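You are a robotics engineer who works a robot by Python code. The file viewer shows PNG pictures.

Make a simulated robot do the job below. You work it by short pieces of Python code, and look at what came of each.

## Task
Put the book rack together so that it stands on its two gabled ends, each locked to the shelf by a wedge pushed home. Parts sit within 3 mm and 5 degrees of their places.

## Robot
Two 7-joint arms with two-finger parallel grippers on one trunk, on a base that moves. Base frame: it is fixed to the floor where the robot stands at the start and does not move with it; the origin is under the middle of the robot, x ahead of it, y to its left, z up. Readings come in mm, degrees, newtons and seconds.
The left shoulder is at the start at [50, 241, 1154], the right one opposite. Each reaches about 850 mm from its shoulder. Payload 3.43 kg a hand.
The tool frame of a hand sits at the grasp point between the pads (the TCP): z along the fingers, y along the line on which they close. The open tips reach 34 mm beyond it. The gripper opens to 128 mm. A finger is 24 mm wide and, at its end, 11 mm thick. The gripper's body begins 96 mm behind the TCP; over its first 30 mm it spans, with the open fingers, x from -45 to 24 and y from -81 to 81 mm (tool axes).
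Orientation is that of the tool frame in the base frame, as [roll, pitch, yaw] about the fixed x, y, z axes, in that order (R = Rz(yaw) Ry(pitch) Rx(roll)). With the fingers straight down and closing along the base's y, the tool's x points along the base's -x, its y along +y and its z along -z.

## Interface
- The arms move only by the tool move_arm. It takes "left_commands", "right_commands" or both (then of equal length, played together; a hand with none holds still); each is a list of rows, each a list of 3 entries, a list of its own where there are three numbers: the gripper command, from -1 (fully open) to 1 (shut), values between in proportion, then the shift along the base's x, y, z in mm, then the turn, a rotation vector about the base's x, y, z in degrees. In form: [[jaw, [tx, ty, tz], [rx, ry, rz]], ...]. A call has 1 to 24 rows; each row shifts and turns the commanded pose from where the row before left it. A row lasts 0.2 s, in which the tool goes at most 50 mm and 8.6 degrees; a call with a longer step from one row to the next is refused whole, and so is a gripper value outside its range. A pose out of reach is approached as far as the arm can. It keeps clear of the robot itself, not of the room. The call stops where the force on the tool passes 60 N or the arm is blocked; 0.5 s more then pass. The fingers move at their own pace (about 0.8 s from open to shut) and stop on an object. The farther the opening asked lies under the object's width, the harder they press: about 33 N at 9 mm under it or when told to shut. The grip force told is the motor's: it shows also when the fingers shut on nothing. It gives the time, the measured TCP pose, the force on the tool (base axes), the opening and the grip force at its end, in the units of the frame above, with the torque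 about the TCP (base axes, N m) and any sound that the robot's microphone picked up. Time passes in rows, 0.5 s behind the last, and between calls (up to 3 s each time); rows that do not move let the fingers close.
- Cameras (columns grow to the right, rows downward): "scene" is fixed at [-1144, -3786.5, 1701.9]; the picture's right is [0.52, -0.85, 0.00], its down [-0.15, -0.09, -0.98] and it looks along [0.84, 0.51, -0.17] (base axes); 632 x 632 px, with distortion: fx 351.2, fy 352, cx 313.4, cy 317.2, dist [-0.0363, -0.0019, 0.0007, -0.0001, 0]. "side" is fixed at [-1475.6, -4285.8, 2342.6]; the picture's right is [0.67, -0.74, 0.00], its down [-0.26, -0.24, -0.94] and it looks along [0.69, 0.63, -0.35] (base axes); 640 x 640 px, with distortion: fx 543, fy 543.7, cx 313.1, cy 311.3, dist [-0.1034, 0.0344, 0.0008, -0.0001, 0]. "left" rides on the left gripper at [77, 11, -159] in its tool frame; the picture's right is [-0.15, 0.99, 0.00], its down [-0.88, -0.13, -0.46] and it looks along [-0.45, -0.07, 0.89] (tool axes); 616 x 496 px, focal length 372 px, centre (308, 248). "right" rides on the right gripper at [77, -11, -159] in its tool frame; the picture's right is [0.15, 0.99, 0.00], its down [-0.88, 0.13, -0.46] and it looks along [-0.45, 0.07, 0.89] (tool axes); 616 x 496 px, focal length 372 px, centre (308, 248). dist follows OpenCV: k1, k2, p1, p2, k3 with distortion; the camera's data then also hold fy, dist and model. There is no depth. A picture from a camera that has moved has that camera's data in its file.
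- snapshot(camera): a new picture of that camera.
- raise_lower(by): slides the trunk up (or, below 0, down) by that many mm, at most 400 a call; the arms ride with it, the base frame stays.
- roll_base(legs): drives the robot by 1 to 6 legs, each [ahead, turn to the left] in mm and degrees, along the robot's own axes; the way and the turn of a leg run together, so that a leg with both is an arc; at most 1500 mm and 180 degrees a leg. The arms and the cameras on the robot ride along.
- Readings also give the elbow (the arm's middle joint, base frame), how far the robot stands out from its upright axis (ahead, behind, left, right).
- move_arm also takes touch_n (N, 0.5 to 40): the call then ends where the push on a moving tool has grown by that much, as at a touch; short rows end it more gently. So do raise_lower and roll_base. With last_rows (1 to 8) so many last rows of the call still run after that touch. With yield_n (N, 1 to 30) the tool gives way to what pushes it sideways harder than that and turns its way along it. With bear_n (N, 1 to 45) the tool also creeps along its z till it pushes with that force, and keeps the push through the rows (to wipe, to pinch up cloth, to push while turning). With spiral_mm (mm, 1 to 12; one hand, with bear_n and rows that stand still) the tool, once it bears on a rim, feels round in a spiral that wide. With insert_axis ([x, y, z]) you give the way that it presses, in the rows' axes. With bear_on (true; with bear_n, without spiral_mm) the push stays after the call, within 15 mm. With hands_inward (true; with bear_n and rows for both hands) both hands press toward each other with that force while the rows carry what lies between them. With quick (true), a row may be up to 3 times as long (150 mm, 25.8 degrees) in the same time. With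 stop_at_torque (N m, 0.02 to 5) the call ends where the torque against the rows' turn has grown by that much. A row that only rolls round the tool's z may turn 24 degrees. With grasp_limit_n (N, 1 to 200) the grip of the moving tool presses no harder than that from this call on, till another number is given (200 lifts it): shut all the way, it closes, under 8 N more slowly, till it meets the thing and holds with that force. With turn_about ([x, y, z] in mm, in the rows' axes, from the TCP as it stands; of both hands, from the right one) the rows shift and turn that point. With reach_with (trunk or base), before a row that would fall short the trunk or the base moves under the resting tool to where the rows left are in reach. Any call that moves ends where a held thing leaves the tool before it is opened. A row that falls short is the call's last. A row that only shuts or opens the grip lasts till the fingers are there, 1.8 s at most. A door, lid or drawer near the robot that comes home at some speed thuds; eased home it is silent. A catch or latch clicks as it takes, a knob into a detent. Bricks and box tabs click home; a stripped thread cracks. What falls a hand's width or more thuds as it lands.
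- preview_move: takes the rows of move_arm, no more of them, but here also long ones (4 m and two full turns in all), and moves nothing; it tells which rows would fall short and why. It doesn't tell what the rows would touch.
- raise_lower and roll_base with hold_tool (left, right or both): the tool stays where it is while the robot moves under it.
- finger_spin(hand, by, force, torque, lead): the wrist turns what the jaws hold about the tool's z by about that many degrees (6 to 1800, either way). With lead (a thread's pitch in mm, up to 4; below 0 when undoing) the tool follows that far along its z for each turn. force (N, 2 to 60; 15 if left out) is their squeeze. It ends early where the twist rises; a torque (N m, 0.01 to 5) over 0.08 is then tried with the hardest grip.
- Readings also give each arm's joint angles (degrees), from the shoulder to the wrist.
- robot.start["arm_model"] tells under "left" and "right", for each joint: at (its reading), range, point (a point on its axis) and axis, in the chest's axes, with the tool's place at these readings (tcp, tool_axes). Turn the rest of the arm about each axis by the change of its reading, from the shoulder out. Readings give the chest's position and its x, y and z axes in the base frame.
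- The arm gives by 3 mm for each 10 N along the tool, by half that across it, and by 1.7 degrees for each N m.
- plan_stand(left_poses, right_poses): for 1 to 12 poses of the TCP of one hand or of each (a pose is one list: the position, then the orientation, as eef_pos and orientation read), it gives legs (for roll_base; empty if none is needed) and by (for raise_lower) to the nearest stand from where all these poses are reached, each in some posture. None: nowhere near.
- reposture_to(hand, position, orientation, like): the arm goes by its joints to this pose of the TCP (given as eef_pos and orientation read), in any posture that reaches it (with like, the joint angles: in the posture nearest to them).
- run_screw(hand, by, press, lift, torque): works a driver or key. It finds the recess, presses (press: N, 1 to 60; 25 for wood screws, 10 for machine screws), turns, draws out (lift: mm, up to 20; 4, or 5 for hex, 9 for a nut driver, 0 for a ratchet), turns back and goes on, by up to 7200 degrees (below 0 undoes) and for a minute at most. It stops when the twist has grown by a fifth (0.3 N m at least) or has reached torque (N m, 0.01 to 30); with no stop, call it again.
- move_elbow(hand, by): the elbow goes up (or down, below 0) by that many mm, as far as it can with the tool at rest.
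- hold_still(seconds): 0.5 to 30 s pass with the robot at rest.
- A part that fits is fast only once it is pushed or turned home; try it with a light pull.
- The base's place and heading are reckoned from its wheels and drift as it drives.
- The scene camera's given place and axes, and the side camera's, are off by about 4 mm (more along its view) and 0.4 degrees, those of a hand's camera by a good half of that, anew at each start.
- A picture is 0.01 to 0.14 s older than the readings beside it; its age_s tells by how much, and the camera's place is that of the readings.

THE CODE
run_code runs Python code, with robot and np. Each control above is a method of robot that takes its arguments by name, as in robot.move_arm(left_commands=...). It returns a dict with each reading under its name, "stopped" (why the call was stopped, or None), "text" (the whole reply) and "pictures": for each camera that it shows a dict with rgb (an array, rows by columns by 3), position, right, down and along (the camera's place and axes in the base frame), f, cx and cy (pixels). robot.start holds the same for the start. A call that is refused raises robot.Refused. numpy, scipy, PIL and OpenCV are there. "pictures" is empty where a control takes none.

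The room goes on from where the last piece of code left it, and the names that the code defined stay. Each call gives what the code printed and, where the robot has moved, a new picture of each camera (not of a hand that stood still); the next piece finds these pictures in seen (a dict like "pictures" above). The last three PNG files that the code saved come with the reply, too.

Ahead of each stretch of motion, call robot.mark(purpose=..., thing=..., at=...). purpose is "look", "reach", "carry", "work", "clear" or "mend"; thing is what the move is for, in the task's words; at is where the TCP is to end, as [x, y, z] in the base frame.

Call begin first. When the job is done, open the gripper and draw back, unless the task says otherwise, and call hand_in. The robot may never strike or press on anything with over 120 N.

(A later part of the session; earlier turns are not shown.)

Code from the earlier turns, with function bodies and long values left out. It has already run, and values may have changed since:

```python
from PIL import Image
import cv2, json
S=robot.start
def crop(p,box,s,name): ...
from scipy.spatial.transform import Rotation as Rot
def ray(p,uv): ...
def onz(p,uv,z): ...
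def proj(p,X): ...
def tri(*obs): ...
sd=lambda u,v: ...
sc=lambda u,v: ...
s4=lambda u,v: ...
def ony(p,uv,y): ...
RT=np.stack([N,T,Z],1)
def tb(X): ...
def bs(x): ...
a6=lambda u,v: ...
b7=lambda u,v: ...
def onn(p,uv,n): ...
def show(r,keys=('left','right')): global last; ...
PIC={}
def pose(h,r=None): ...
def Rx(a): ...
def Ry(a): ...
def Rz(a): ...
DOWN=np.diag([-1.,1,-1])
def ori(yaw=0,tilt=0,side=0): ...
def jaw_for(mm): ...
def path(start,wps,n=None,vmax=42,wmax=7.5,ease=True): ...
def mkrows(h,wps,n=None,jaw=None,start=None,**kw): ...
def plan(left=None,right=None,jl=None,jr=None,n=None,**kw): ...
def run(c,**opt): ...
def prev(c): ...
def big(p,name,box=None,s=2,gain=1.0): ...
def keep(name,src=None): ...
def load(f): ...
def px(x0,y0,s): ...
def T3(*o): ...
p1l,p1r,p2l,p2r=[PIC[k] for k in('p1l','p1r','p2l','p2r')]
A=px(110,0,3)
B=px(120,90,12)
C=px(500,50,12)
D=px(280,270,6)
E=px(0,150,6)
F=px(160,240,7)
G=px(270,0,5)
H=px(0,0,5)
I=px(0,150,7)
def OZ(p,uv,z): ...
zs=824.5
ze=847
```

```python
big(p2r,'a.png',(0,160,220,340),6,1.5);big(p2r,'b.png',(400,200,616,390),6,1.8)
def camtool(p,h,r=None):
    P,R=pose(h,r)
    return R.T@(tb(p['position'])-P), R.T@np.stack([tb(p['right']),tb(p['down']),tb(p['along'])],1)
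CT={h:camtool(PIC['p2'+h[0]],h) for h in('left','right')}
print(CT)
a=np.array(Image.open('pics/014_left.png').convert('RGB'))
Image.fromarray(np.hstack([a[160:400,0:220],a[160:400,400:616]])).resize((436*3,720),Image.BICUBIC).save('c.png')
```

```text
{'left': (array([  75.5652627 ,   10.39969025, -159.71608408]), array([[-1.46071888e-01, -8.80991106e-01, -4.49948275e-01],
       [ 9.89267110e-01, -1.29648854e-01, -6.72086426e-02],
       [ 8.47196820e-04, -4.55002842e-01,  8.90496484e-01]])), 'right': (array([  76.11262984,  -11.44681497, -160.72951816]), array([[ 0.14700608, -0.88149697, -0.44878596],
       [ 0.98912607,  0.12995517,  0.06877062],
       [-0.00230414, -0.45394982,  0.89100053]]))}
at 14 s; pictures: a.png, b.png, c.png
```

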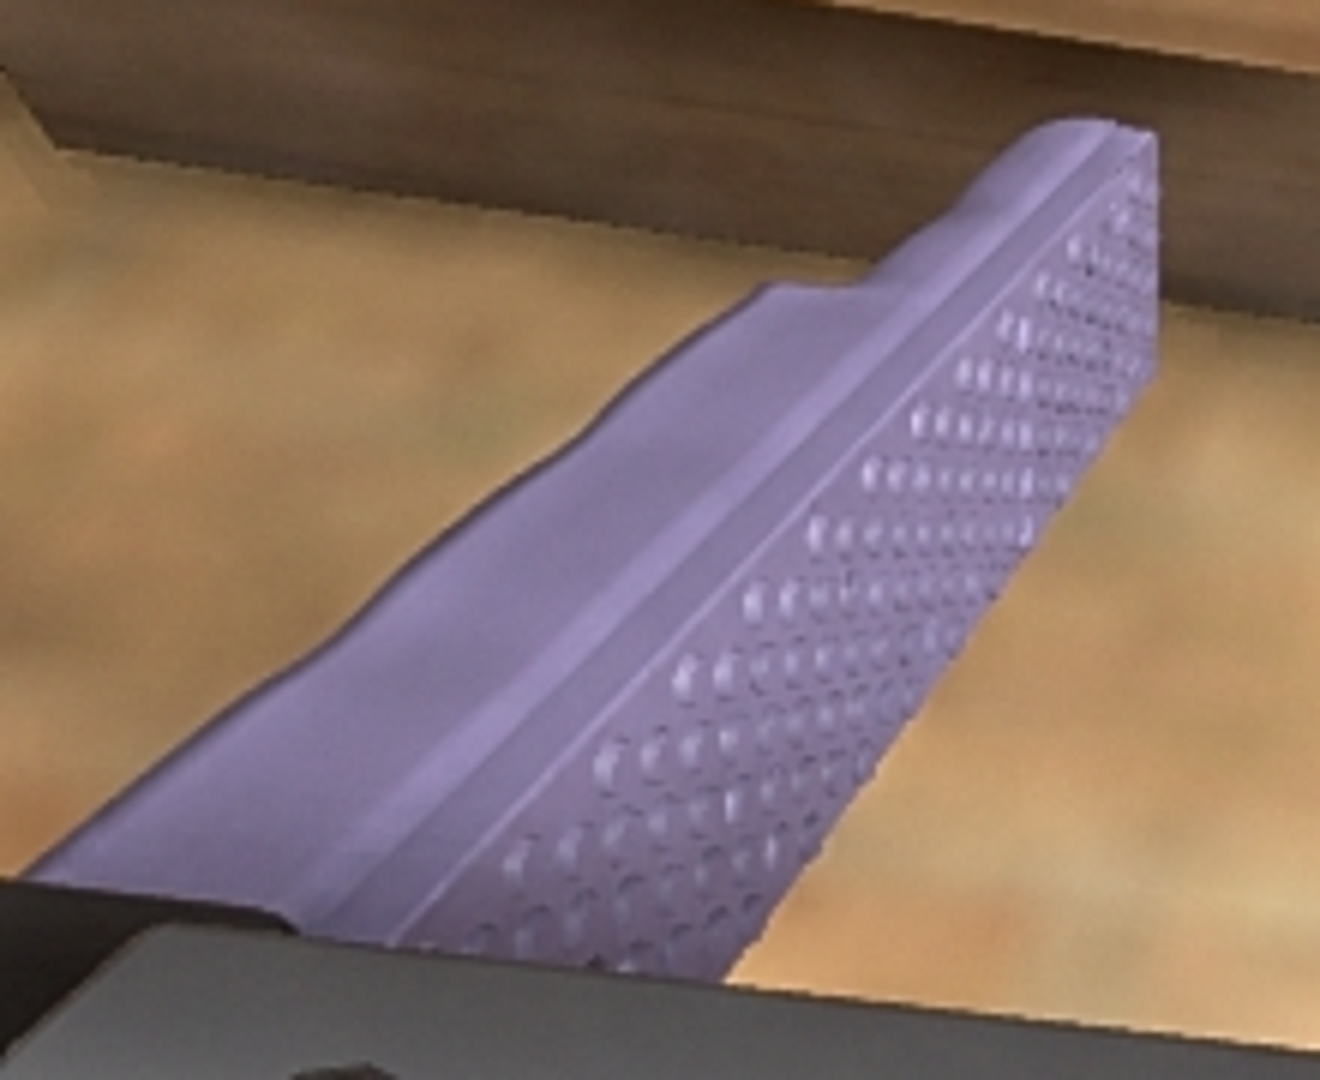

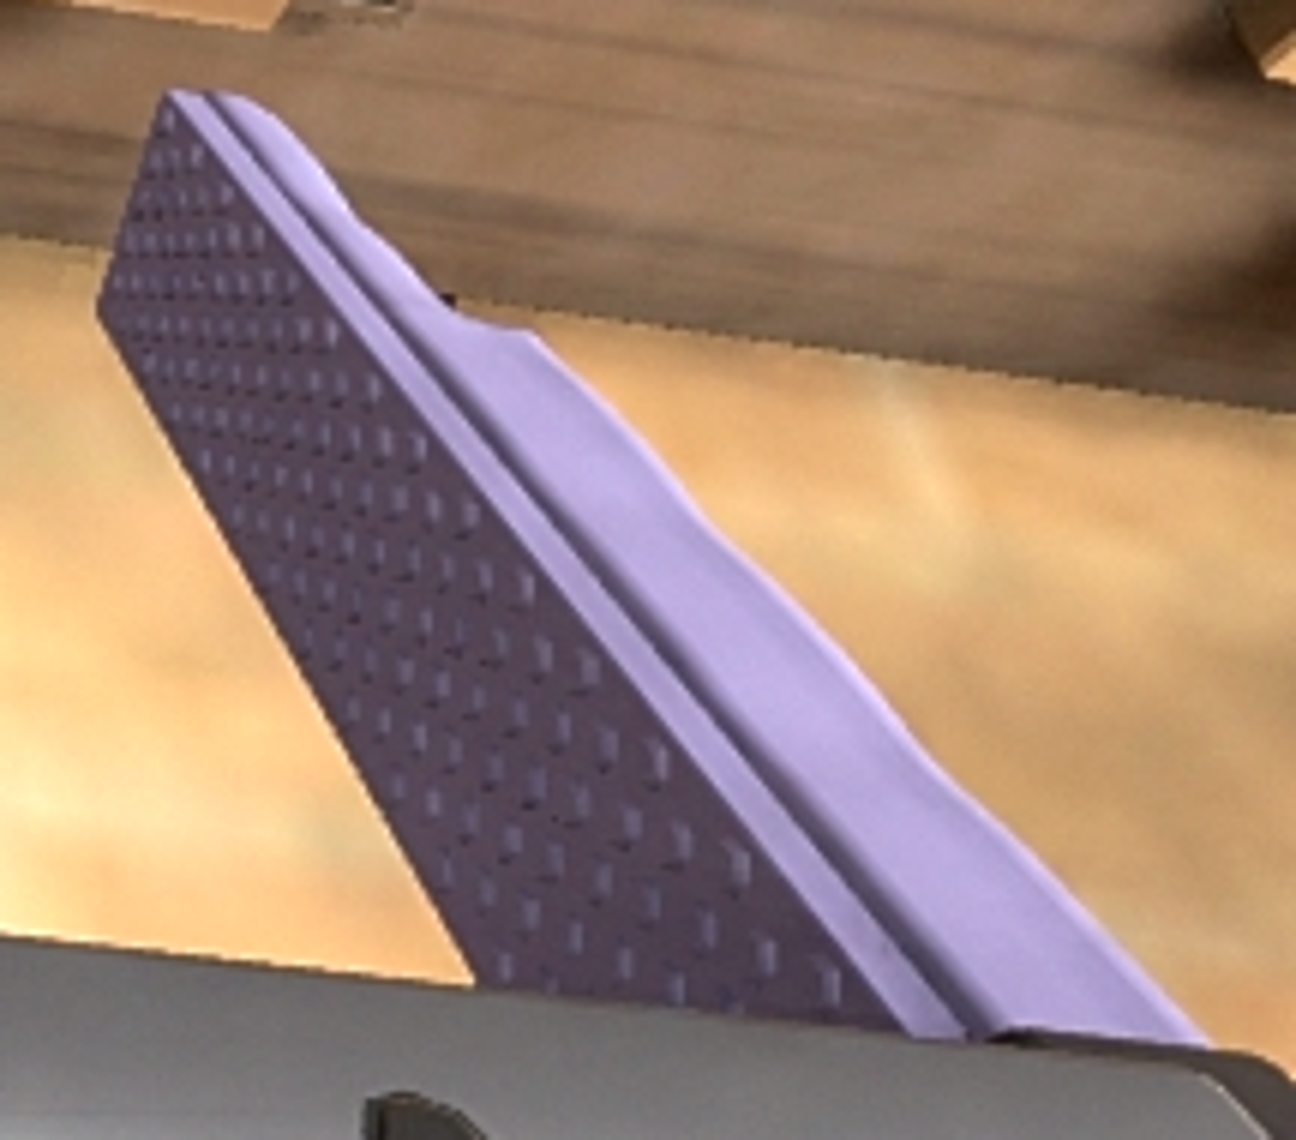

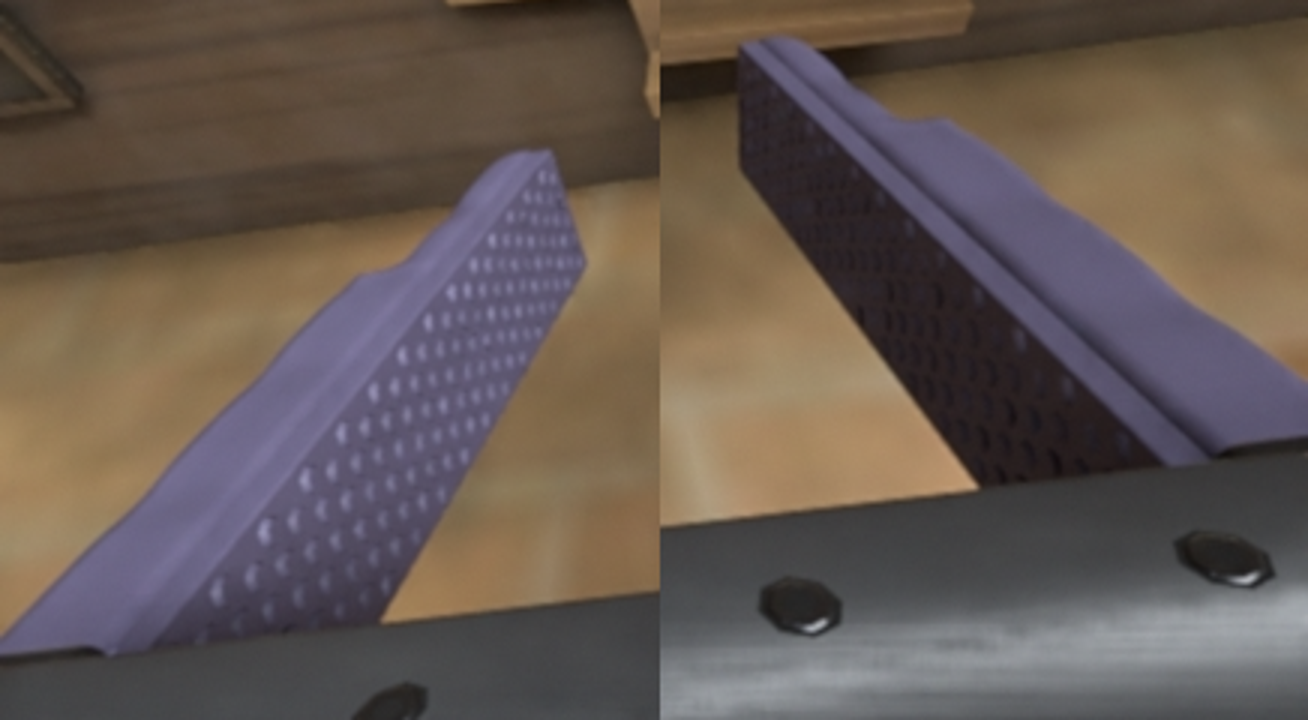

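```python
np.set_printoptions(precision=2,suppress=True,linewidth=170)
r1={'left_eef_pos':[696.3,231.1,1098.3],'left_orientation':[180,0,176.1],'right_eef_pos':[551.3,-1.5,1066.1],'right_orientation':[179.9,0,176.1]}
for h in('left','right'):
    for nm,rr in(('p0',S),('p1',r1),('p2',last)):
        c,M=camtool(PIC[nm+h[0]],h,rr); print(h,nm,c,Rot.from_matrix(M).as_euler('xyz',degrees=True))
def toolray(h,uv):
    c,M=CT[h]; return c,M@np.array([(uv[0]-308)/372.3,(uv[1]-248)/372.3,1])
def toolpl(h,uv,ax,val):
    c,d=toolray(h,uv); return c+d*(val-c[ax])/d[ax]
a_=px(0,160,6);b_=px(400,200,6)
print('R cam, -y finger inner',[toolpl('right',a_(*q),1,-64) for q in[(1157,133),(1158,378),(395,940),(722,980)]])
print('R cam, +y finger inner',[toolpl('right',b_(*q),1,64) for q in[(168,92),(97,315),(910,1033),(475,985)]])
print('outer',[toolpl('right',a_(*q),0,12) for q in[(1157,133),(1040,128),(955,208),(865,283),(770,283),(580,432),(320,652),(25,875)]])
print('outer',[toolpl('right',b_(*q),0,12) for q in[(168,92),(270,112),(358,215),(455,310),(528,330),(700,510),(940,778),(1205,1045)]])
print('L',[toolpl('left',(u/3,160+v/3),1,-63.9) for u,v in[(552,151),(587,263),(155,645),(383,622)]])
print('L',[toolpl('left',(400+u/3-220,160+v/3),1,63.9) for u,v in[(739,45),(741,172),(1168,466),(978,488)]])
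```

```text
left p0 [  76.79    8.53 -160.3 ] [-27.1   -0.14  98.42]
left p1 [  77.32    9.36 -159.8 ] [-27.14   0.03  98.27]
left p2 [  75.57   10.4  -159.72] [-27.06  -0.05  98.4 ]
right p0 [  76.53  -11.13 -157.25] [-26.93  -0.08  81.62]
right p1 [  75.87  -11.51 -158.62] [-27.19  -0.1   81.61]
right p2 [  76.11  -11.45 -160.73] [-27.     0.13  81.55]
R cam, -y finger inner [array([  7.76, -64.  ,  35.6 ]), array([-17.01, -64.  ,  36.69]), array([  8.64, -64.  , -83.54]), array([-15.22, -64.  , -56.5 ])]
R cam, +y finger inner [array([11.12, 64.  , 25.81]), array([-11.78,  64.  ,  25.89]), array([ 11.88,  64.  , -87.41]), array([-11.66,  64.  , -60.64])]
outer [array([ 12.  , -60.74,  23.43]), array([ 12.  , -69.63,  20.58]), array([ 12.  , -69.5 ,   0.18]), array([ 12.  , -70.02, -15.86]), array([ 12.  , -75.53, -17.98]), array([ 12.  , -76.07, -42.48]), array([ 12.  , -75.81, -67.78]), array([ 12.  , -76.7 , -86.02])]
outer [array([12.  , 62.98, 23.28]), array([12.  , 71.84, 21.79]), array([12.  , 71.78,  0.38]), array([ 12.  ,  73.11, -15.61]), array([ 12.  ,  77.89, -17.42]), array([ 12.  ,  78.38, -41.46]), array([ 12.  ,  77.89, -67.63]), array([ 12.  ,  78.94, -86.12])]
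L [array([ 15.1 , -63.9 ,  21.64]), array([ -6.76, -63.9 ,  21.3 ]), array([ 14.64, -63.9 , -90.84]), array([ -8.04, -63.9 , -65.66])]
L [array([12.06, 63.9 , 32.58]), array([-11.81,  63.9 ,  31.53]), array([ 12.49,  63.9 , -88.05]), array([-11.48,  63.9 , -60.89])]
at 14 s; pictures: none, as the robot has not moved
```

```python
from scipy.optimize import least_squares
NOM={'left':(np.array([76.6,10.8,-159.2]),Rot.from_euler('xyz',[-27.08,0,98.38],degrees=True).as_matrix()),
     'right':(np.array([76.6,-10.8,-159.2]),Rot.from_euler('xyz',[-27.08,0,81.62],degrees=True).as_matrix())}
def pj(c,M,X):
    q=(np.atleast_2d(X)-c)@M; return np.stack([308+372.3*q[:,0]/q[:,2],248+372.3*q[:,1]/q[:,2]],1)
def linedist(a,b,p):
    d=(b-a)/np.linalg.norm(b-a); return d[0]*(p[1]-a[1])-d[1]*(p[0]-a[0])
OBS={'right':[(-1,1,a_(1157,131),a_(395,940)),(-1,-1,a_(1158,380),a_(722,980)),(1,1,b_(168,90),b_(910,1033)),(1,-1,b_(96,317),b_(475,985))],
 'left':[(-1,1,(552/3,160+150/3),(155/3,160+645/3)),(-1,-1,(587/3,160+264/3),(383/3,160+622/3)),(1,1,(180+739/3,160+44/3),(180+1168/3,160+466/3)),(1,-1,(180+741/3,160+173/3),(180+978/3,160+488/3))]}
def res(x):
    out=[];zt,hw,hy=x[12:15]
    for i,h in enumerate(('left','right')):
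        d=x[6*i:6*i+6];c=NOM[h][0]+d[:3];M=Rot.from_rotvec(d[3:],degrees=True).as_matrix()@NOM[h][1]
        for sy,sx,tip,ln in OBS[h]:
            q=pj(c,M,[[sx*hw,sy*hy,zt],[sx*hw,sy*hy,-80]])
            out+=list((q[0]-tip)/0.6)+[linedist(q[0],q[1],np.array(ln))/0.5]
        out+=list(d[:3]/2.2)+list(d[3:]/0.22)
    return np.array(out+[(zt-34)/3,(hw-12)/0.5,(hy-64)/0.7])
s_=least_squares(res,np.r_[np.zeros(12),34,12,64]);print(s_.x,res(s_.x))
CAL={h:(NOM[h][0]+s_.x[6*i:6*i+3],Rot.from_rotvec(s_.x[6*i+3:6*i+6],degrees=True).as_matrix()@NOM[h][1]) for i,h in enumerate(('left','right'))}
# arm model
AM=S['arm_model']
def fk(h,q):
    m=AM[h];R=np.eye(3);p=np.zeros(3);pts=[]
    for i in range(7):
        a=np.array(m['axis'][i]);o=np.array(m['point'][i]);pts.append(R@o+p)
        Ri=Rot.from_rotvec(a/np.linalg.norm(a)*(q[i]-m['at'][i]),degrees=True).as_matrix()
        p=p+R@(o-Ri@o);R=R@Ri
    return R@np.array(m['tcp'])+p,R@np.array(m['tool_axes']).T,np.array(pts)
for h in('left','right'):
    P,R,_=fk(h,last[h+'_joint angles']);Cx=np.array(last['chest axes']).T
    print(tb(np.array(last['chest position'])+Cx@P),pose(h)[0]); print(RT.T@Cx@R-pose(h)[1])
print(last['text'])
```

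```text
[-2.19  0.49  3.1  -0.21 -0.13  0.01  1.06 -1.92 -1.68 -0.03  0.36 -0.03 31.36 11.85 64.54] [-0.23 -0.59 -0.56  1.04  0.76  0.59  0.42  0.61  0.05 -0.56 -0.72 -0.36 -1.    0.22  1.41 -0.96 -0.58  0.04 -0.21  0.2  -0.51 -1.08 -0.95  1.15  0.28  0.02 -1.02  0.63
 -0.41  0.9   0.48 -0.87 -0.76 -0.14  1.63 -0.11 -0.88 -0.31  0.77]
[ 849.03  541.73 1020.55] [ 847.78  540.92 1019.9 ]
[[ 0. -0.  0.]
 [-0.  0.  0.]
 [-0.  0.  0.]]
[ 816.91   31.99 1020.39] [ 817.22   31.86 1020.2 ]
[[-0. -0. -0.]
 [-0.  0.  0.]
 [ 0.  0. -0.]]
t: 14.2
left_eef_pos: [951.2, 326.4, 1019.9]
left_orientation: [-179.9, 25.0, 166.6]
left_force: [0.2, 0.3, -0.2]
left_wrist_torque: [0.01, 0.03, -0.01]
left_opening: 127.8
left_finger_force: 0.1
left_joint angles: [102.0, 21.0, -96.9, 58.9, -91.2, 71.5, -150.3]
left_elbow: [617.7, 533.5, 1212.1]
right_eef_pos: [801.8, -161.2, 1020.2]
right_orientation: [-179.8, 25.1, 166.3]
right_force: [0.0, 0.7, -0.5]
right_wrist_torque: [-0.01, 0.01, -0.02]
right_opening: 128.0
right_finger_force: 0.0
right_joint angles: [-39.8, 135.9, 31.8, 95.5, -75.4, 53.1, -133.4]
right_elbow: [433.8, -240.8, 1321.1]
left joints allow a turn about the tool's z of: [20.0, -320.0]
right joints allow a turn about the tool's z of: [310.0, -40.0]
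trunk travel left (down, up): [-325.0, 76.0]
robot x, y, heading: [252.8, 224.5, -3.7]
stands out: [724.0, 280.0, 400.0, 523.0]
chest position: [255.6, 224.0, 1152.3]
chest axes: [[0.9977, -0.0681, 0.0], [0.0681, 0.9977, 0.0], [0.0, 0.0, 1.0]]
stops so far: 1
at 14 s; pictures: none, as the robot has not moved
```

```python
def fkw(h,q,hd,dz=0,c0=(195.7,277.6,1153.)):
    P,R,pts=fk(h,q);H=Rz(hd);c=np.array(c0)+[0,0,dz]
    return c+H@P,H@R,c+pts@H.T
def ik(h,P,R,hd,q0,dz=0,w=0.004):
    lo,hi=np.array(AM[h]['range']).T
    def f(q):
        p,r,_=fkw(h,q,hd,dz)
        return np.r_[p-P,5*Rot.from_matrix(r@R.T).as_rotvec(degrees=True),w*(q-q0)]
    s=least_squares(f,np.clip(q0,lo+1,hi-1),bounds=(lo,hi),max_nfev=60)
    return s.x,np.linalg.norm(s.fun[:6]),min((s.x-lo).min(),(hi-s.x).min())
def chain(h,seq,hd,dz=0,q=None,steps=4):
    q=np.array(last[h+'_joint angles']) if q is None else q
    p,r,_=fkw(h,q,hd,dz)
    for nm,P,R in seq:
        Ps,Rs,_,_=path((p,r),[(P,R)],steps,ease=False)
        for a,b in zip(Ps[1:],Rs[1:]): q,e,m=ik(h,a,b,hd,q,dz)
        p,r=np.array(P,float),R
        pts=fkw(h,q,hd,dz)[2]
        print(f'{nm:10s} err {e:5.1f} margin {m:5.1f}',q.round(),'elb',pts[3].round(),'wr',pts[5].round())
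    return q
def lipR(psi,tau=0): return Rz(psi)@Ry(-tau)@Rz(90)@DOWN
def scoopR(phi): return Ry(-(90-phi))@Rz(90)@DOWN
def endR(psi): return Rz(psi)@Rx(-90)@scoopR(0)
def uv_(psi): return Rz(psi)@np.array([0,1.,0]),Rz(psi)@np.array([1.,0,0])
for hd in (-20,):
    Cc=np.array([700,445,0.]);u,v=uv_(35);u2,v2=uv_(25)
    Rg=lipR(-3.2,16)
    chain('left',[('pre',[930,570,960],Rg),('lip',np.array([977,574,829])-34*Rg[:,2],Rg),('drag',[890,574,860],lipR(-3.2)),('ph1',Cc+59*v-12*u+[0,0,906],lipR(35)),('mid',Cc+[0,60,906],lipR(120)),('ph2',Cc-59*v2+12*u2+[0,0,906],lipR(205)),
      ('w far',Cc-182*u2+[0,0,912],lipR(25)),('mid',Cc+[0,60,1050],lipR(120)),('w near',Cc+182*u2+[0,0,912],lipR(205))],hd)
    chain('right',[('pre',[740,85,950],scoopR(30)),('scoop1',[800,85,888],scoopR(20)),('lift',[740,150,980],Rx(-45)@scoopR(10)),('ins0',Cc-226*u-78*v+[0,0,910],endR(35)),('ins1',Cc-156*u-78*v+[0,0,910],endR(35)),('pre',[740,-135,950],scoopR(30)),('scoop2',[800,-135,888],scoopR(20)),('lift',[740,100,980],Rx(-45)@scoopR(10)),('ins1',Cc-156*u2-78*v2+[0,0,910],endR(25)),('mid',[650,150,950],Rx(-45)@scoopR(45)),('w1',[732,133,846],lipR(0)),('w2',[685,-92,846],lipR(-20))],hd)
```

```text
pre        err   0.0 margin  39.1 [ 100.   58. -100.   60.  -90.   76.  -71.] elb [ 579.  665. 1180.] wr [ 865.  574. 1187.]
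lip        err   0.0 margin  37.1 [ 86.  48. -99.  39. -85.  65. -82.] elb [ 608.  614. 1135.] wr [ 903.  578. 1089.]
drag       err   0.0 margin  34.6 [  88.   52. -101.   48.  -82.   80.  -78.] elb [ 599.  633. 1144.] wr [ 890.  574. 1096.]
ph1        err   0.0 margin  30.1 [  97.   65. -101.   98.  -88.   85.   -3.] elb [ 557.  693. 1168.] wr [ 755.  469. 1142.]
mid        err   0.0 margin  28.9 [  99.   77. -102.  112.  -89.   86.   84.] elb [ 510.  737. 1162.] wr [ 700.  505. 1142.]
ph2        err  38.8 margin   0.0 [ 135.   60. -147.  117.  -72.   67.  172.] elb [ 535.  691. 1257.] wr [ 677.  452. 1144.]
w far      err   0.0 margin  28.1 [ 107.   30. -119.   79.  -71.   74.   -3.] elb [ 625.  528. 1225.] wr [ 777.  280. 1148.]
mid        err   0.0 margin  17.9 [ 143.   70. -128.  106.  -71.   97.   82.] elb [ 502.  727. 1243.] wr [ 700.  505. 1286.]
w near     err   0.0 margin  12.1 [ 138.  108. -130.  124.  -98.  103.  155.] elb [ 386.  784. 1084.] wr [ 623.  610. 1148.]
pre        err  76.7 margin   0.0 [ -66.  147.   53.  118. -157.   42. -165.] elb [ 342. -198. 1251.] wr [ 504.   10. 1106.]
scoop1     err 148.7 margin   0.0 [ -66.  147.   48.  112. -164.   34. -161.] elb [ 342. -199. 1250.] wr [ 524.  -20. 1091.]
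lift       err 212.4 margin   0.0 [ -54.  147.   50.  133. -164.   56. -172.] elb [ 319. -190. 1299.] wr [ 440.   35. 1140.]
ins0       err 456.0 margin   0.0 [ -25.  147.   45.  144. -164.   33. -172.] elb [ 225. -157. 1390.] wr [ 375.   44. 1224.]
ins1       err 452.0 margin   0.0 [ -22.  147.   48.  144. -164.   26. -172.] elb [ 212. -151. 1397.] wr [ 368.   53. 1241.]
pre        err   6.8 margin   0.0 [ -66.  138.   42.  101. -164.   22. -168.] elb [ 302. -230. 1236.] wr [ 538. -135. 1076.]
scoop2     err  88.6 margin   0.0 [ -66.  147.   37.   92. -164.   20. -160.] elb [ 341. -201. 1247.] wr [ 574. -130. 1071.]
lift       err 190.2 margin   0.0 [ -53.  147.   47.  131. -164.   57. -172.] elb [ 316. -190. 1302.] wr [ 447.   24. 1135.]
ins1       err 435.4 margin   0.0 [ -23.  147.   46.  144. -164.   28. -172.] elb [ 216. -153. 1394.] wr [ 372.   48. 1234.]
mid        err 208.2 margin   0.0 [ -66.  147.   47.  141. -164.   73. -172.] elb [ 342. -199. 1250.] wr [ 389.   45. 1081.]
w1         err 233.4 margin   0.0 [ -66.  147.   47.  122. -123.   35. -172.] elb [ 342. -199. 1250.] wr [ 480.    8. 1080.]
w2         err 150.7 margin   0.0 [ -66.  147.   38.  110. -113.   39. -172.] elb [ 341. -201. 1247.] wr [ 516.  -57. 1050.]
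at 14 s; pictures: none, as the robot has not moved
```

```python
rng=np.random.default_rng(0)
def ikm(h,P,R,hd,q0,dz=0,wm=0.02):
    lo,hi=np.array(AM[h]['range']).T;mid=(lo+hi)/2;half=(hi-lo)/2
    def f(q):
        p,r,_=fkw(h,q,hd,dz)
        return np.r_[p-P,5*Rot.from_matrix(r@R.T).as_rotvec(degrees=True),wm*20*((q-mid)/half)**3]
    s=least_squares(f,np.clip(q0,lo+1,hi-1),bounds=(lo,hi),max_nfev=80)
    return s.x,np.linalg.norm(s.fun[:6]),min((s.x-lo).min(),(hi-s.x).min())
def sols(h,P,R,hd,n=25,dz=0):
    lo,hi=np.array(AM[h]['range']).T;out=[]
    for i in range(n):
        q,e,m=ikm(h,np.array(P,float),R,hd,rng.uniform(lo,hi),dz)
        if e<1 and not any(np.abs(q-o).max()<25 for o in out): out.append(q);pts=fkw(h,q,hd,dz)[2];print('   ',q.round(),'m',round(m),'elb',pts[3].round())
    return out
hd=-20
for nm,P,R in [('scoop1',[800,85,888],scoopR(20)),('scoop2',[800,-135,888],scoopR(20)),('ins',Cc-156*u-78*v+[0,0,910],endR(35)),('w1',[732,133,846],lipR(0)),('w1b',[732,133,846],lipR(180)),('w2',[685,-92,846],lipR(-20))]:
    print(nm);sols('right',P,R,hd,16)
```

```text
scoop1
    [ 49.  17. -71.  90.  -8. -50. -24.] m 40 elb [ 353. -114.  960.]
    [ 31.   6. -45.  90. -10. -46. -52.] m 29 elb [316. -43. 896.]
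    [  87.   14. -120.   90.   -1.  -53.   25.] m 27 elb [ 427. -123. 1125.]
scoop2
    [ 44.  35. -51.  82.  23. -25. -58.] m 58 elb [ 282. -187.  972.]
    [ 69.  42. -92.  82.  -4. -21.  -3.] m 55 elb [ 308. -225. 1064.]
    [101. -22. 147.  82. 162.  57. -46.] m 0 elb [ 469.   37. 1189.]
    [101. -22. 147.  82. -18. -57. 134.] m 0 elb [ 469.   37. 1190.]
    [  35.   27.  -33.   82. -150.   30.  100.] m 14 elb [ 280. -148.  932.]
ins
    [ 13.  -5. -38.  91.  53. -21. 133.] m 18 elb [253.  40. 857.]
    [ 46.  15. -83.  91. 127.  20. 102.] m 37 elb [349. -99. 945.]
    [  16.   -2.  -42.   91. -130.   18.  -39.] m 21 elb [259.  22. 859.]
    [ 40.  13. -74.  91. -45. -15. -93.] m 36 elb [329. -84. 921.]
w1
    [ 84.  -9. -96.  41. -90.  83. 121.] m 14 elb [ 467.   -3. 1121.]
    [ 81.  -9. -89.  41.  82. -85. -59.] m 14 elb [ 465.   -3. 1109.]
w1b
    [ 70. -13. -58.  41.  49. -97. 116.] m 10 elb [ 456.   16. 1060.]
    [ 84.  -9. -96.  41. -90.  83. -59.] m 14 elb [ 467.   -3. 1121.]
    [ 81.  -9. -89.  41.  82. -85. 121.] m 14 elb [ 465.   -3. 1109.]
w2
    [  89.   23. -104.   62.  -84.   77.  128.] m 38 elb [ 400. -163. 1145.]
    [ 85.  24. -95.  62.  89. -82. -52.] m 33 elb [ 397. -165. 1126.]
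at 14 s; pictures: none, as the robot has not moved
```

```python
robot.mark(purpose='reach',thing='shelf',at=bs([968,574,862]).round().tolist())
r=robot.roll_base(legs=[[0,-31]])
show(r);print(r['robot x, y, heading'],tb(r['chest position']),r['stands out'])
```

```text
stopped: None t 16.4
left tb [ 889.7  154.7 1019.2] x [-0.77  0.48 -0.42] y [ 0.53  0.85 -0.  ] z [ 0.36 -0.22 -0.91] F [0.4 0.6 0.5] Tq [-0.01 -0.01 -0.01] open 127.8 ff 0.2 J [101.9, 21.0, -96.8, 58.7, -91.1, 71.6, -150.4]
right tb [ 591.7 -260.  1019.9] x [-0.77  0.48 -0.42] y [ 0.53  0.84 -0.  ] z [ 0.36 -0.23 -0.91] F [-0.3 -0.3 -0.3] Tq [ 0.02  0.01 -0.01] open 128.0 ff 0.0 J [-39.7, 135.8, 31.7, 95.7, -75.5, 52.9, -133.3]
[254.6, 225.2, -36.0] [ 195.88  277.75 1152.3 ] [725.0, 280.0, 400.0, 524.0]
at 16 s; pictures: scene, right, left, side
```

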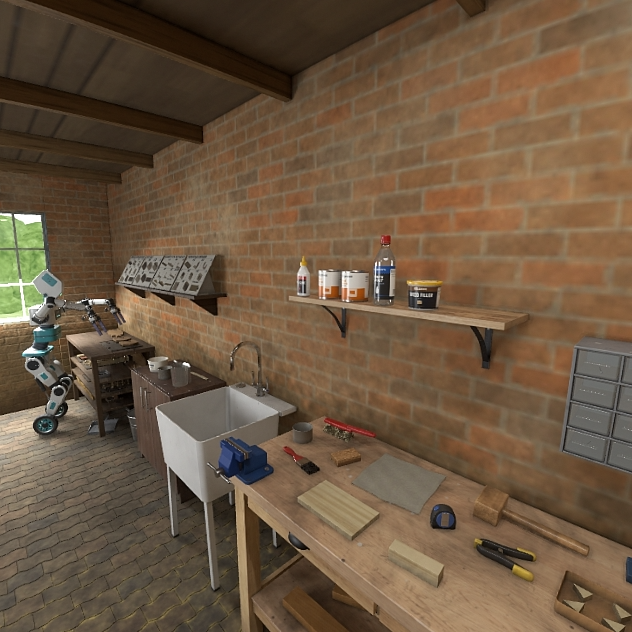

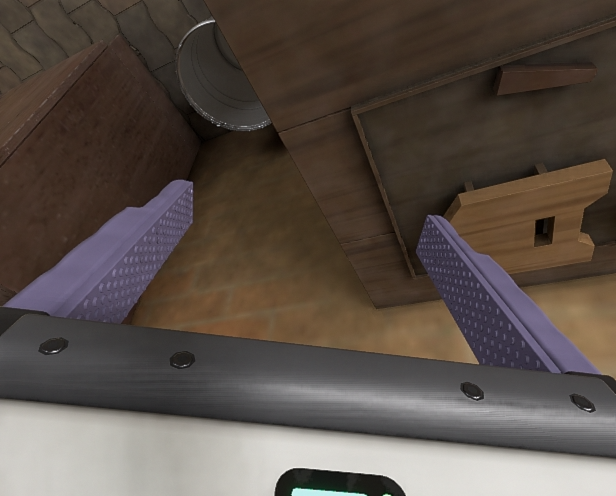

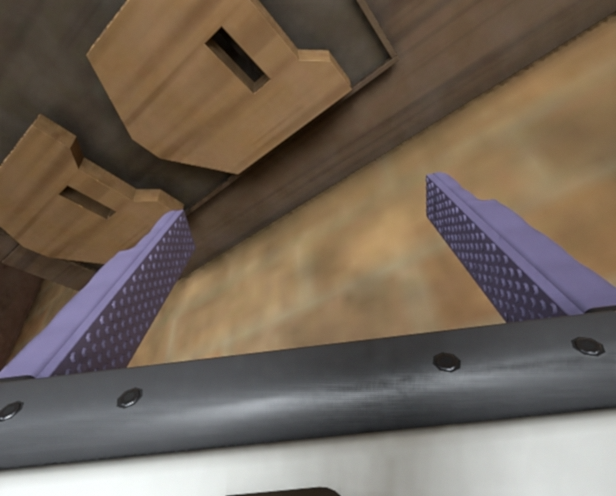

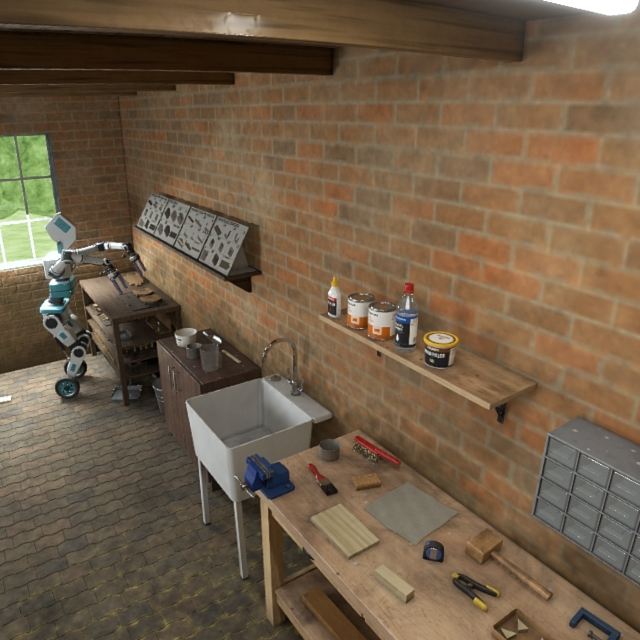

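```python
keep('p3')
from scipy.ndimage import map_coordinates, gaussian_filter
def toolfromcam(p,h):
    M=np.stack([tb(p['right']),tb(p['down']),tb(p['along'])],1);U,_,V=np.linalg.svd(M);M=U@V
    R=M@NOM[h][1].T; return tb(p['position'])-R@NOM[h][0],R
def fkpose(h,r):
    P,R,_=fk(h,r[h+'_joint angles']);Cx=np.array(r['chest axes']).T
    return tb(np.array(r['chest position'])+Cx@P),RT.T@Cx@R
for h in('left','right'):
    for nm,rr in(('p0',S),('p3',last)):
        print(h,nm,'read',pose(h,rr)[0],'cam',toolfromcam(PIC[nm+h[0]],h)[0],'fk',fkpose(h,rr)[0])
    print(h,'p2 cam',toolfromcam(PIC['p2'+h[0]],h)[0])
sn=robot.snapshot(camera='left');print(sn['text']); print(sn['pictures']['left']['position'],PIC['p3l']['position'])
big(PIC['p3r'],'a.png',(480,45,610,115),10,2.0)
big(PIC['p3l'],'b.png',(70,0,410,190),4,1.3)
```

```text
left p0 read [ 417.99  139.6  1098.6 ] cam [ 418.43  136.92 1099.72] fk [ 418.56  138.65 1099.55]
left p3 read [ 889.66  154.74 1019.2 ] cam [ 889.1   153.74 1020.31] fk [ 889.88  155.47 1020.01]
left p2 cam [ 848.45  540.36 1020.76]
right p0 read [ 351.03 -124.96 1067.5 ] cam [ 350.87 -125.6  1065.35] fk [ 350.9  -125.41 1066.84]
right p3 read [ 591.74 -260.05 1019.9 ] cam [ 592.22 -261.29 1020.1 ] fk [ 591.81 -259.85 1020.14]
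right p2 cam [ 816.8    31.64 1021.57]
taken
[ 812.4   45.3 1132.5] [ 812.4   45.3 1132.5]
at 16 s; pictures: a.png, b.png
```

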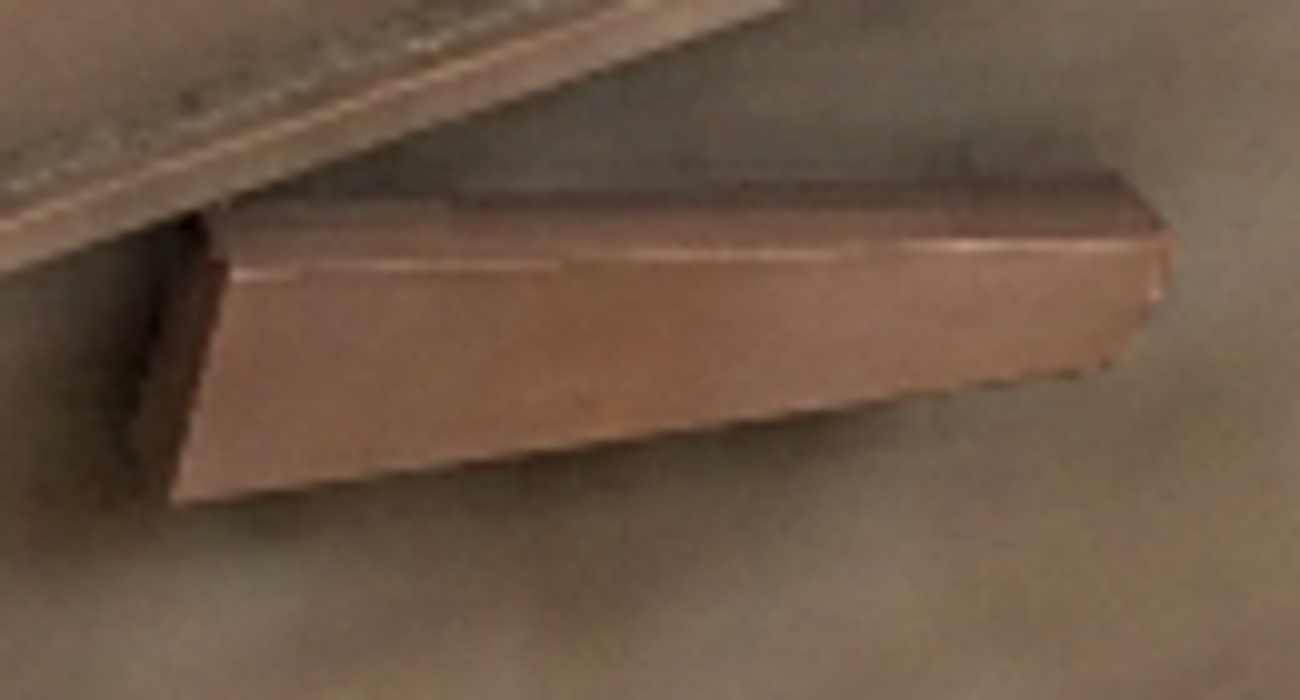

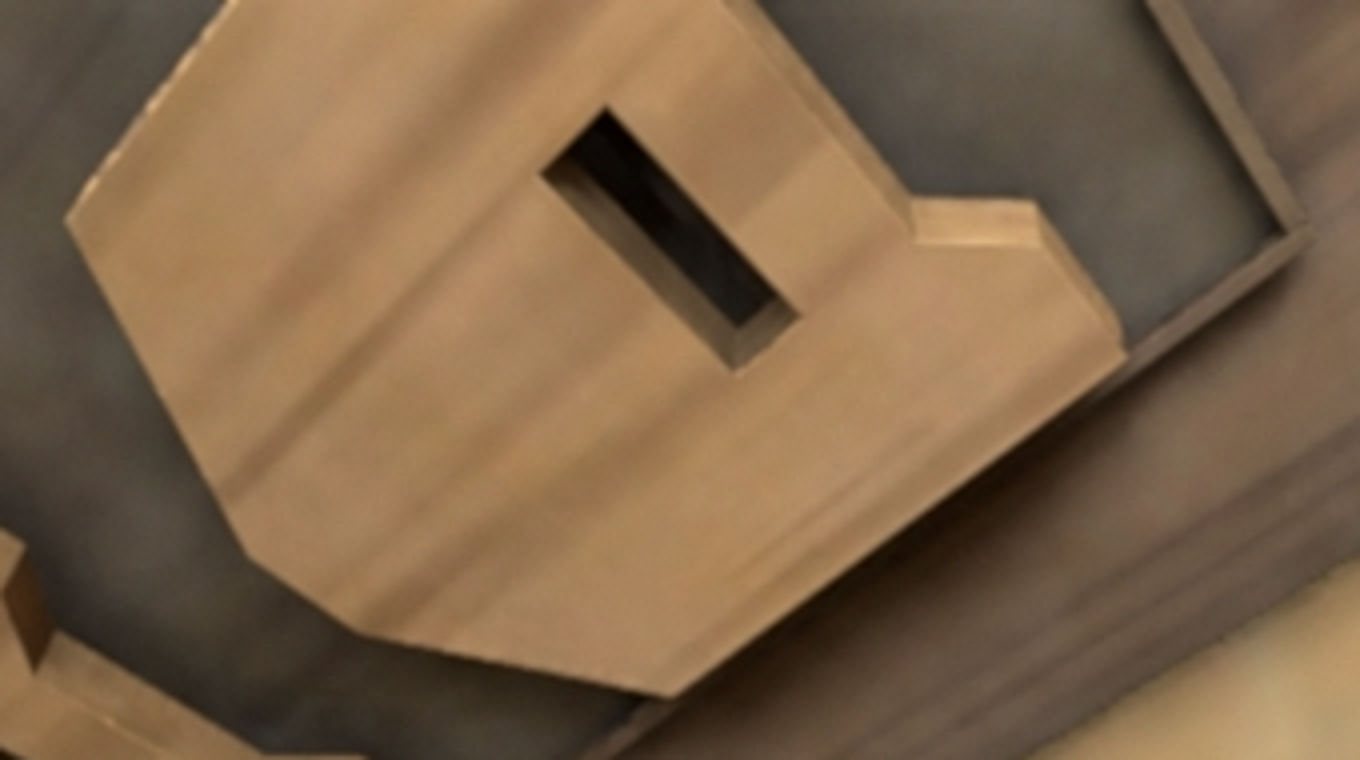

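```python
def mkcam(p,h,r=None):
    P,R=toolfromcam(p,h)
    if r is not None:
        P1,R1=pose(h,r); Ps=[P,P1]; Rs=[R,R1]
        if h+'_joint angles' in r:
            P2,R2=fkpose(h,r)
            if np.linalg.norm(P2-(P+P1)/2)<3: Ps+=[P2];Rs+=[R2]
        P=np.mean(Ps,0);R=Rot.from_matrix(np.array(Rs)).mean().as_matrix()
    return dict(c=P+R@CAL[h][0],M=R@CAL[h][1],rgb=p['rgb'],P=P,R=R,h=h,img=gaussian_filter(p['rgb'].astype(float),(0.6,0.6,0)))
CAM={}
CAM['p1l']=mkcam(p1l,'left',r1);CAM['p1r']=mkcam(p1r,'right',r1)
CAM['p2l']=mkcam(p2l,'left',{'left_eef_pos':[951.2,326.4,1019.9],'left_orientation':[-179.9,25,166.6]});CAM['p2r']=mkcam(p2r,'right',{'right_eef_pos':[801.8,-161.2,1020.2],'right_orientation':[-179.8,25.1,166.3]})
CAM['p3l']=mkcam(PIC['p3l'],'left',last);CAM['p3r']=mkcam(PIC['p3r'],'right',last)
def grab(name):
    for h in('left','right'):
        if h in seen: PIC[name+h[0]]=seen[h];CAM[name+h[0]]=mkcam(seen[h],h,last)
def cp(k,X): return pj(k['c'],k['M'],X)
def cray(k,uv): return k['c'],k['M']@np.array([(uv[0]-308)/372.3,(uv[1]-248)/372.3,1])
def cz(k,uv,z):
    c,d=cray(k,uv);return c+d*(z-c[2])/d[2]
def cplane(k,uv,p0,nn):
    c,d=cray(k,uv);return c+d*((np.array(p0)-c)@nn)/(d@nn)
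def gmask(k):
    a=k['img'];m=((a[...,2]>a[...,0]*1.0)&(a[...,2]>a[...,1]*1.12))
    m=cv2.morphologyEx(m.astype('uint8'),cv2.MORPH_OPEN,np.ones((3,3)))
    yy,xx=np.mgrid[:496,:616]
    m=m|((yy>(306+xx*0.108 if k['h']=='right' else 378-xx*0.114)))
    return cv2.dilate(m.astype('uint8'),np.ones((7,7)))>0
def findedges(k,segs,rad=2.5,step=2.5,thr=2.0,trim=2.5):
    out=[];m=k.setdefault('mask',gmask(k))
    for i,(a,b) in enumerate(segs):
        qa,qb=cp(k,[a,b]);Ln=np.linalg.norm(qb-qa)
        if Ln<2*trim+1 or Ln>3000: continue
        d=(qb-qa)/Ln;nn=np.array([-d[1],d[0]]);o=np.arange(-rad-1,rad+1.01,0.25)
        for s in np.linspace(trim,Ln-trim,max(2,int(Ln/step))):
            q=qa+d*s
            if not(4<q[0]<612 and 4<q[1]<492) or m[int(q[1]),int(q[0])]: continue
            pr=0
            for e in(-1,0,1):
                xy=q+e*d+o[:,None]*nn-0.5
                pr=pr+np.stack([map_coordinates(k['img'][...,c],[xy[:,1],xy[:,0]],order=1,mode='nearest') for c in range(3)],1)/3
            g=np.linalg.norm(pr[4:]-pr[:-4],axis=1);oo=o[2:-2];j=g.argmax()
            if j<2 or j>len(g)-3 or g[j]<thr: continue
            w=np.clip(g[max(0,j-4):j+5]-0.6*g[j],0,None);off=(w*oo[max(0,j-4):j+5]).sum()/w.sum()
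            out.append((i,q+off*nn))
    return out
def fit(model,x0,sig,cams,rads=(4,2.5,1.5),verbose=True,**kw):
    # model(x,key)->segments
    x0=np.array(x0,float);sig=np.array(sig,float);x=x0.copy()
    for rad in rads:
        E={k:findedges(CAM[k],model(x,k),rad,**kw) for k in cams}
        def f(x):
            out=[(x-x0)/sig*0.7]
            for k in cams:
                if not E[k]: continue
                sg=np.array(model(x,k));q=cp(CAM[k],sg.reshape(-1,3)).reshape(-1,2,2)
                I=np.array([e[0] for e in E[k]]);p=np.array([e[1] for e in E[k]]);d=q[I,1]-q[I,0];d/=np.linalg.norm(d,axis=1)[:,None];e=p-q[I,0]
                rr=d[:,0]*e[:,1]-d[:,1]*e[:,0];out.append(np.sign(rr)*np.sqrt(2*0.16*(np.sqrt(1+rr**2/0.16)-1)))
            return np.concatenate(out)
        s=least_squares(f,x,x_scale=sig);x=s.x
    if verbose: print('n',len(s.fun)-len(x),'rms',np.sqrt(np.mean(s.fun[len(x):]**2)).round(2))
    return x
def overlay(k,segs,name,box=None,s=3,gain=1.3,col=(0,255,0)):
    k=CAM[k] if isinstance(k,str) else k
    box=box or (0,0,616,400)
    im=np.array(Image.fromarray(np.clip(k['rgb']*gain,0,255).astype('uint8')).crop(box).resize(((box[2]-box[0])*s,(box[3]-box[1])*s),Image.BICUBIC))
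    for a,b in segs:
        if min((np.array(a)-k['c'])@k['M'][:,2],(np.array(b)-k['c'])@k['M'][:,2])<10: continue
        q=(cp(k,[a,b])-box[:2])*s-0.5
        cv2.line(im,tuple((q[0]*16).round().astype(int).tolist()),tuple((q[1]*16).round().astype(int).tolist()),col,1,cv2.LINE_AA,4)
    Image.fromarray(im).save(name)
def loop(P): return [(P[i],P[(i+1)%len(P)]) for i in range(len(P))]
# end: local a (across), h (up from the feet), d (through, 0 = top face)
def endshape(D):
    W,Hh,Hs,tf,mw,m0,m1,fw,nw,nh=D
    out=[(-W/2,0),(-W/2+fw,0),(-nw/2,nh),(nw/2,nh),(W/2-fw,0),(W/2,0),(W/2,Hs),(tf/2,Hh),(-tf/2,Hh),(-W/2,Hs)]
    return out,[(-mw/2,m0),(mw/2,m0),(mw/2,m1),(-mw/2,m1)]
def endlying(x,y,z,yaw,D):
    f=lambda q:np.array([x,y,z])+Rz(yaw)@np.array([q[0],-q[1],0.])
    o,m=endshape(D);return loop([f(q) for q in o])+loop([f(q) for q in m])
D0=[148,171.5,133,27.5,50,44,62,30,55,17.5]
def m_end(x,k):
    D=x[:10];z=x[10]
    if k=='p2r': return endlying(x[11],x[12],z,x[13],D)+endlying(x[14],x[15],z,x[16],D)
    if k=='p1l': return endlying(x[11],x[12],z,x[13],D)
    if k=='p3l': return endlying(x[17],x[18],z,x[19],D)
e3=px(70,0,4)
print([cz(CAM['p3l'],e3(*q),847) for q in[(1127,355),(670,697),(66,220),(606,104),(801,316),(735,373),(540,174)]])
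print([cz(CAM['p2r'],G(*q),847) for q in[(875,1025),(252,935),(422,182),(870,578),(760,812),(670,798),(765,561)]])
```

```text
[array([937.16, 176.48, 847.  ]), array([935.84,  43.31, 847.  ]), array([789.13,  46.46, 847.  ]), array([839.05, 133.75, 847.  ]), array([888.31, 132.92, 847.  ]), array([888.08, 114.93, 847.  ]), array([838.98, 116.06, 847.  ])]
[array([937.24, 180.79, 847.  ]), array([936.95,  48.37, 847.  ]), array([790.24,  49.78, 847.  ]), array([839.15, 137.44, 847.  ]), array([888.66, 137.38, 847.  ]), array([888.54, 119.96, 847.  ]), array([839.09, 119.32, 847.  ])]
at 16 s; pictures: none, as the robot has not moved
```

```python
x0=D0+[846,863.8,181,0,863,-39,0,863.4,176.7,0]
xe=fit(m_end,x0,[2]*10+[2,3,3,1,3,3,1,3,3,1],['p2r','p1l','p3l']);print(xe)
overlay('p2r',m_end(xe,'p2r'),'a.png',(0,0,560,230),3)
def shelfshape(D):
    Lh,W,th,tl,tw,h0,h1,hw,lw,lh=D   # local: a across (+ = lip), l along, d up from top face
    top=[];S_={}
    S_['front']=[((-W/2,-Lh,0),(-W/2,Lh,0))];S_['frontb']=[((-W/2,-Lh,-th),(-W/2,Lh,-th))]
    S_['liptopF']=[((W/2-lw,-Lh,lh),(W/2-lw,Lh,lh))];S_['liptopB']=[((W/2,-Lh,lh),(W/2,Lh,lh))];S_['lipbase']=[((W/2-lw,-Lh,0),(W/2-lw,Lh,0))]
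    for s,nm in((-1,'R'),(1,'L')):
        S_['sh'+nm]=[((-W/2,s*Lh,0),(-tw/2,s*Lh,0)),((tw/2,s*Lh,0),(W/2-lw,s*Lh,0))]
        S_['ten'+nm]=[((-tw/2,s*Lh,0),(-tw/2,s*(Lh+tl),0)),((-tw/2,s*(Lh+tl),0),(tw/2,s*(Lh+tl),0)),((tw/2,s*(Lh+tl),0),(tw/2,s*Lh,0))]
        S_['tenFb'+nm]=[((-tw/2,s*(Lh+6),-th),(-tw/2,s*(Lh+tl),-th))];S_['tenBb'+nm]=[((tw/2,s*(Lh+6),-th),(tw/2,s*(Lh+tl),-th))]
        S_['tenEb'+nm]=[((-tw/2,s*(Lh+tl),-th),(tw/2,s*(Lh+tl),-th))]
        S_['hole'+nm]=loop([(-hw/2,s*(Lh+h0),0),(hw/2,s*(Lh+h0),0),(hw/2,s*(Lh+h1),0),(-hw/2,s*(Lh+h1),0)])
        S_['lipend'+nm]=[((W/2-lw,s*Lh,0),(W/2-lw,s*Lh,lh)),((W/2-lw,s*Lh,lh),(W/2,s*Lh,lh))]
    return S_
def place(segs,P,R): return [(P+R@np.array(a,float),P+R@np.array(b,float)) for a,b in segs]
def shelfsegs(P,R,D,names):
    S_=shelfshape(D);return place(sum([S_[n] for n in names],[]),np.array(P),R)
def m_sh(x,k):
    nm=['front','frontb','shR','shL','tenR','tenL','tenFbR','tenFbL','holeR','holeL','liptopB','lipendR','lipendL'] if k=='p2l' else ['front','frontb','shR','tenR','tenFbR','holeR']
    return shelfsegs(x[10:13],Rz(x[13]),x[:10],nm)
print([cz(CAM['p2l'],q,824.5) for q in[A(205,200),A(1304,88)]])
xs=fit(m_sh,[148,130,15.5,60,49.5,15.5,34.5,12.3,12,21,917,588,824.5,-3.2],[2,2,1,2,2,1,1,1,1,2,4,4,2,1],['p2l','p1l'],rads=(4,3,2,1.5));print(xs)
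overlay('p2l',m_sh(xs,'p2l'),'b.png',(110,0,616,220),3)
```

```text
n 940 rms 0.32
[150.43 175.88 135.81  28.26  50.69  45.25  63.69  30.    57.82  17.97 839.92 869.48 185.59  -0.23 868.31 -39.2   -0.45 866.96 175.92  -1.15]
[array([848.66, 448.53, 824.5 ]), array([865.84, 741.37, 824.5 ])]
n 703 rms 0.38
[147.69 137.45   7.59  59.43  54.69  15.93  34.74   7.67  12.22  19.73 918.68 591.42 824.1   -3.12]
at 16 s; pictures: a.png, b.png
```

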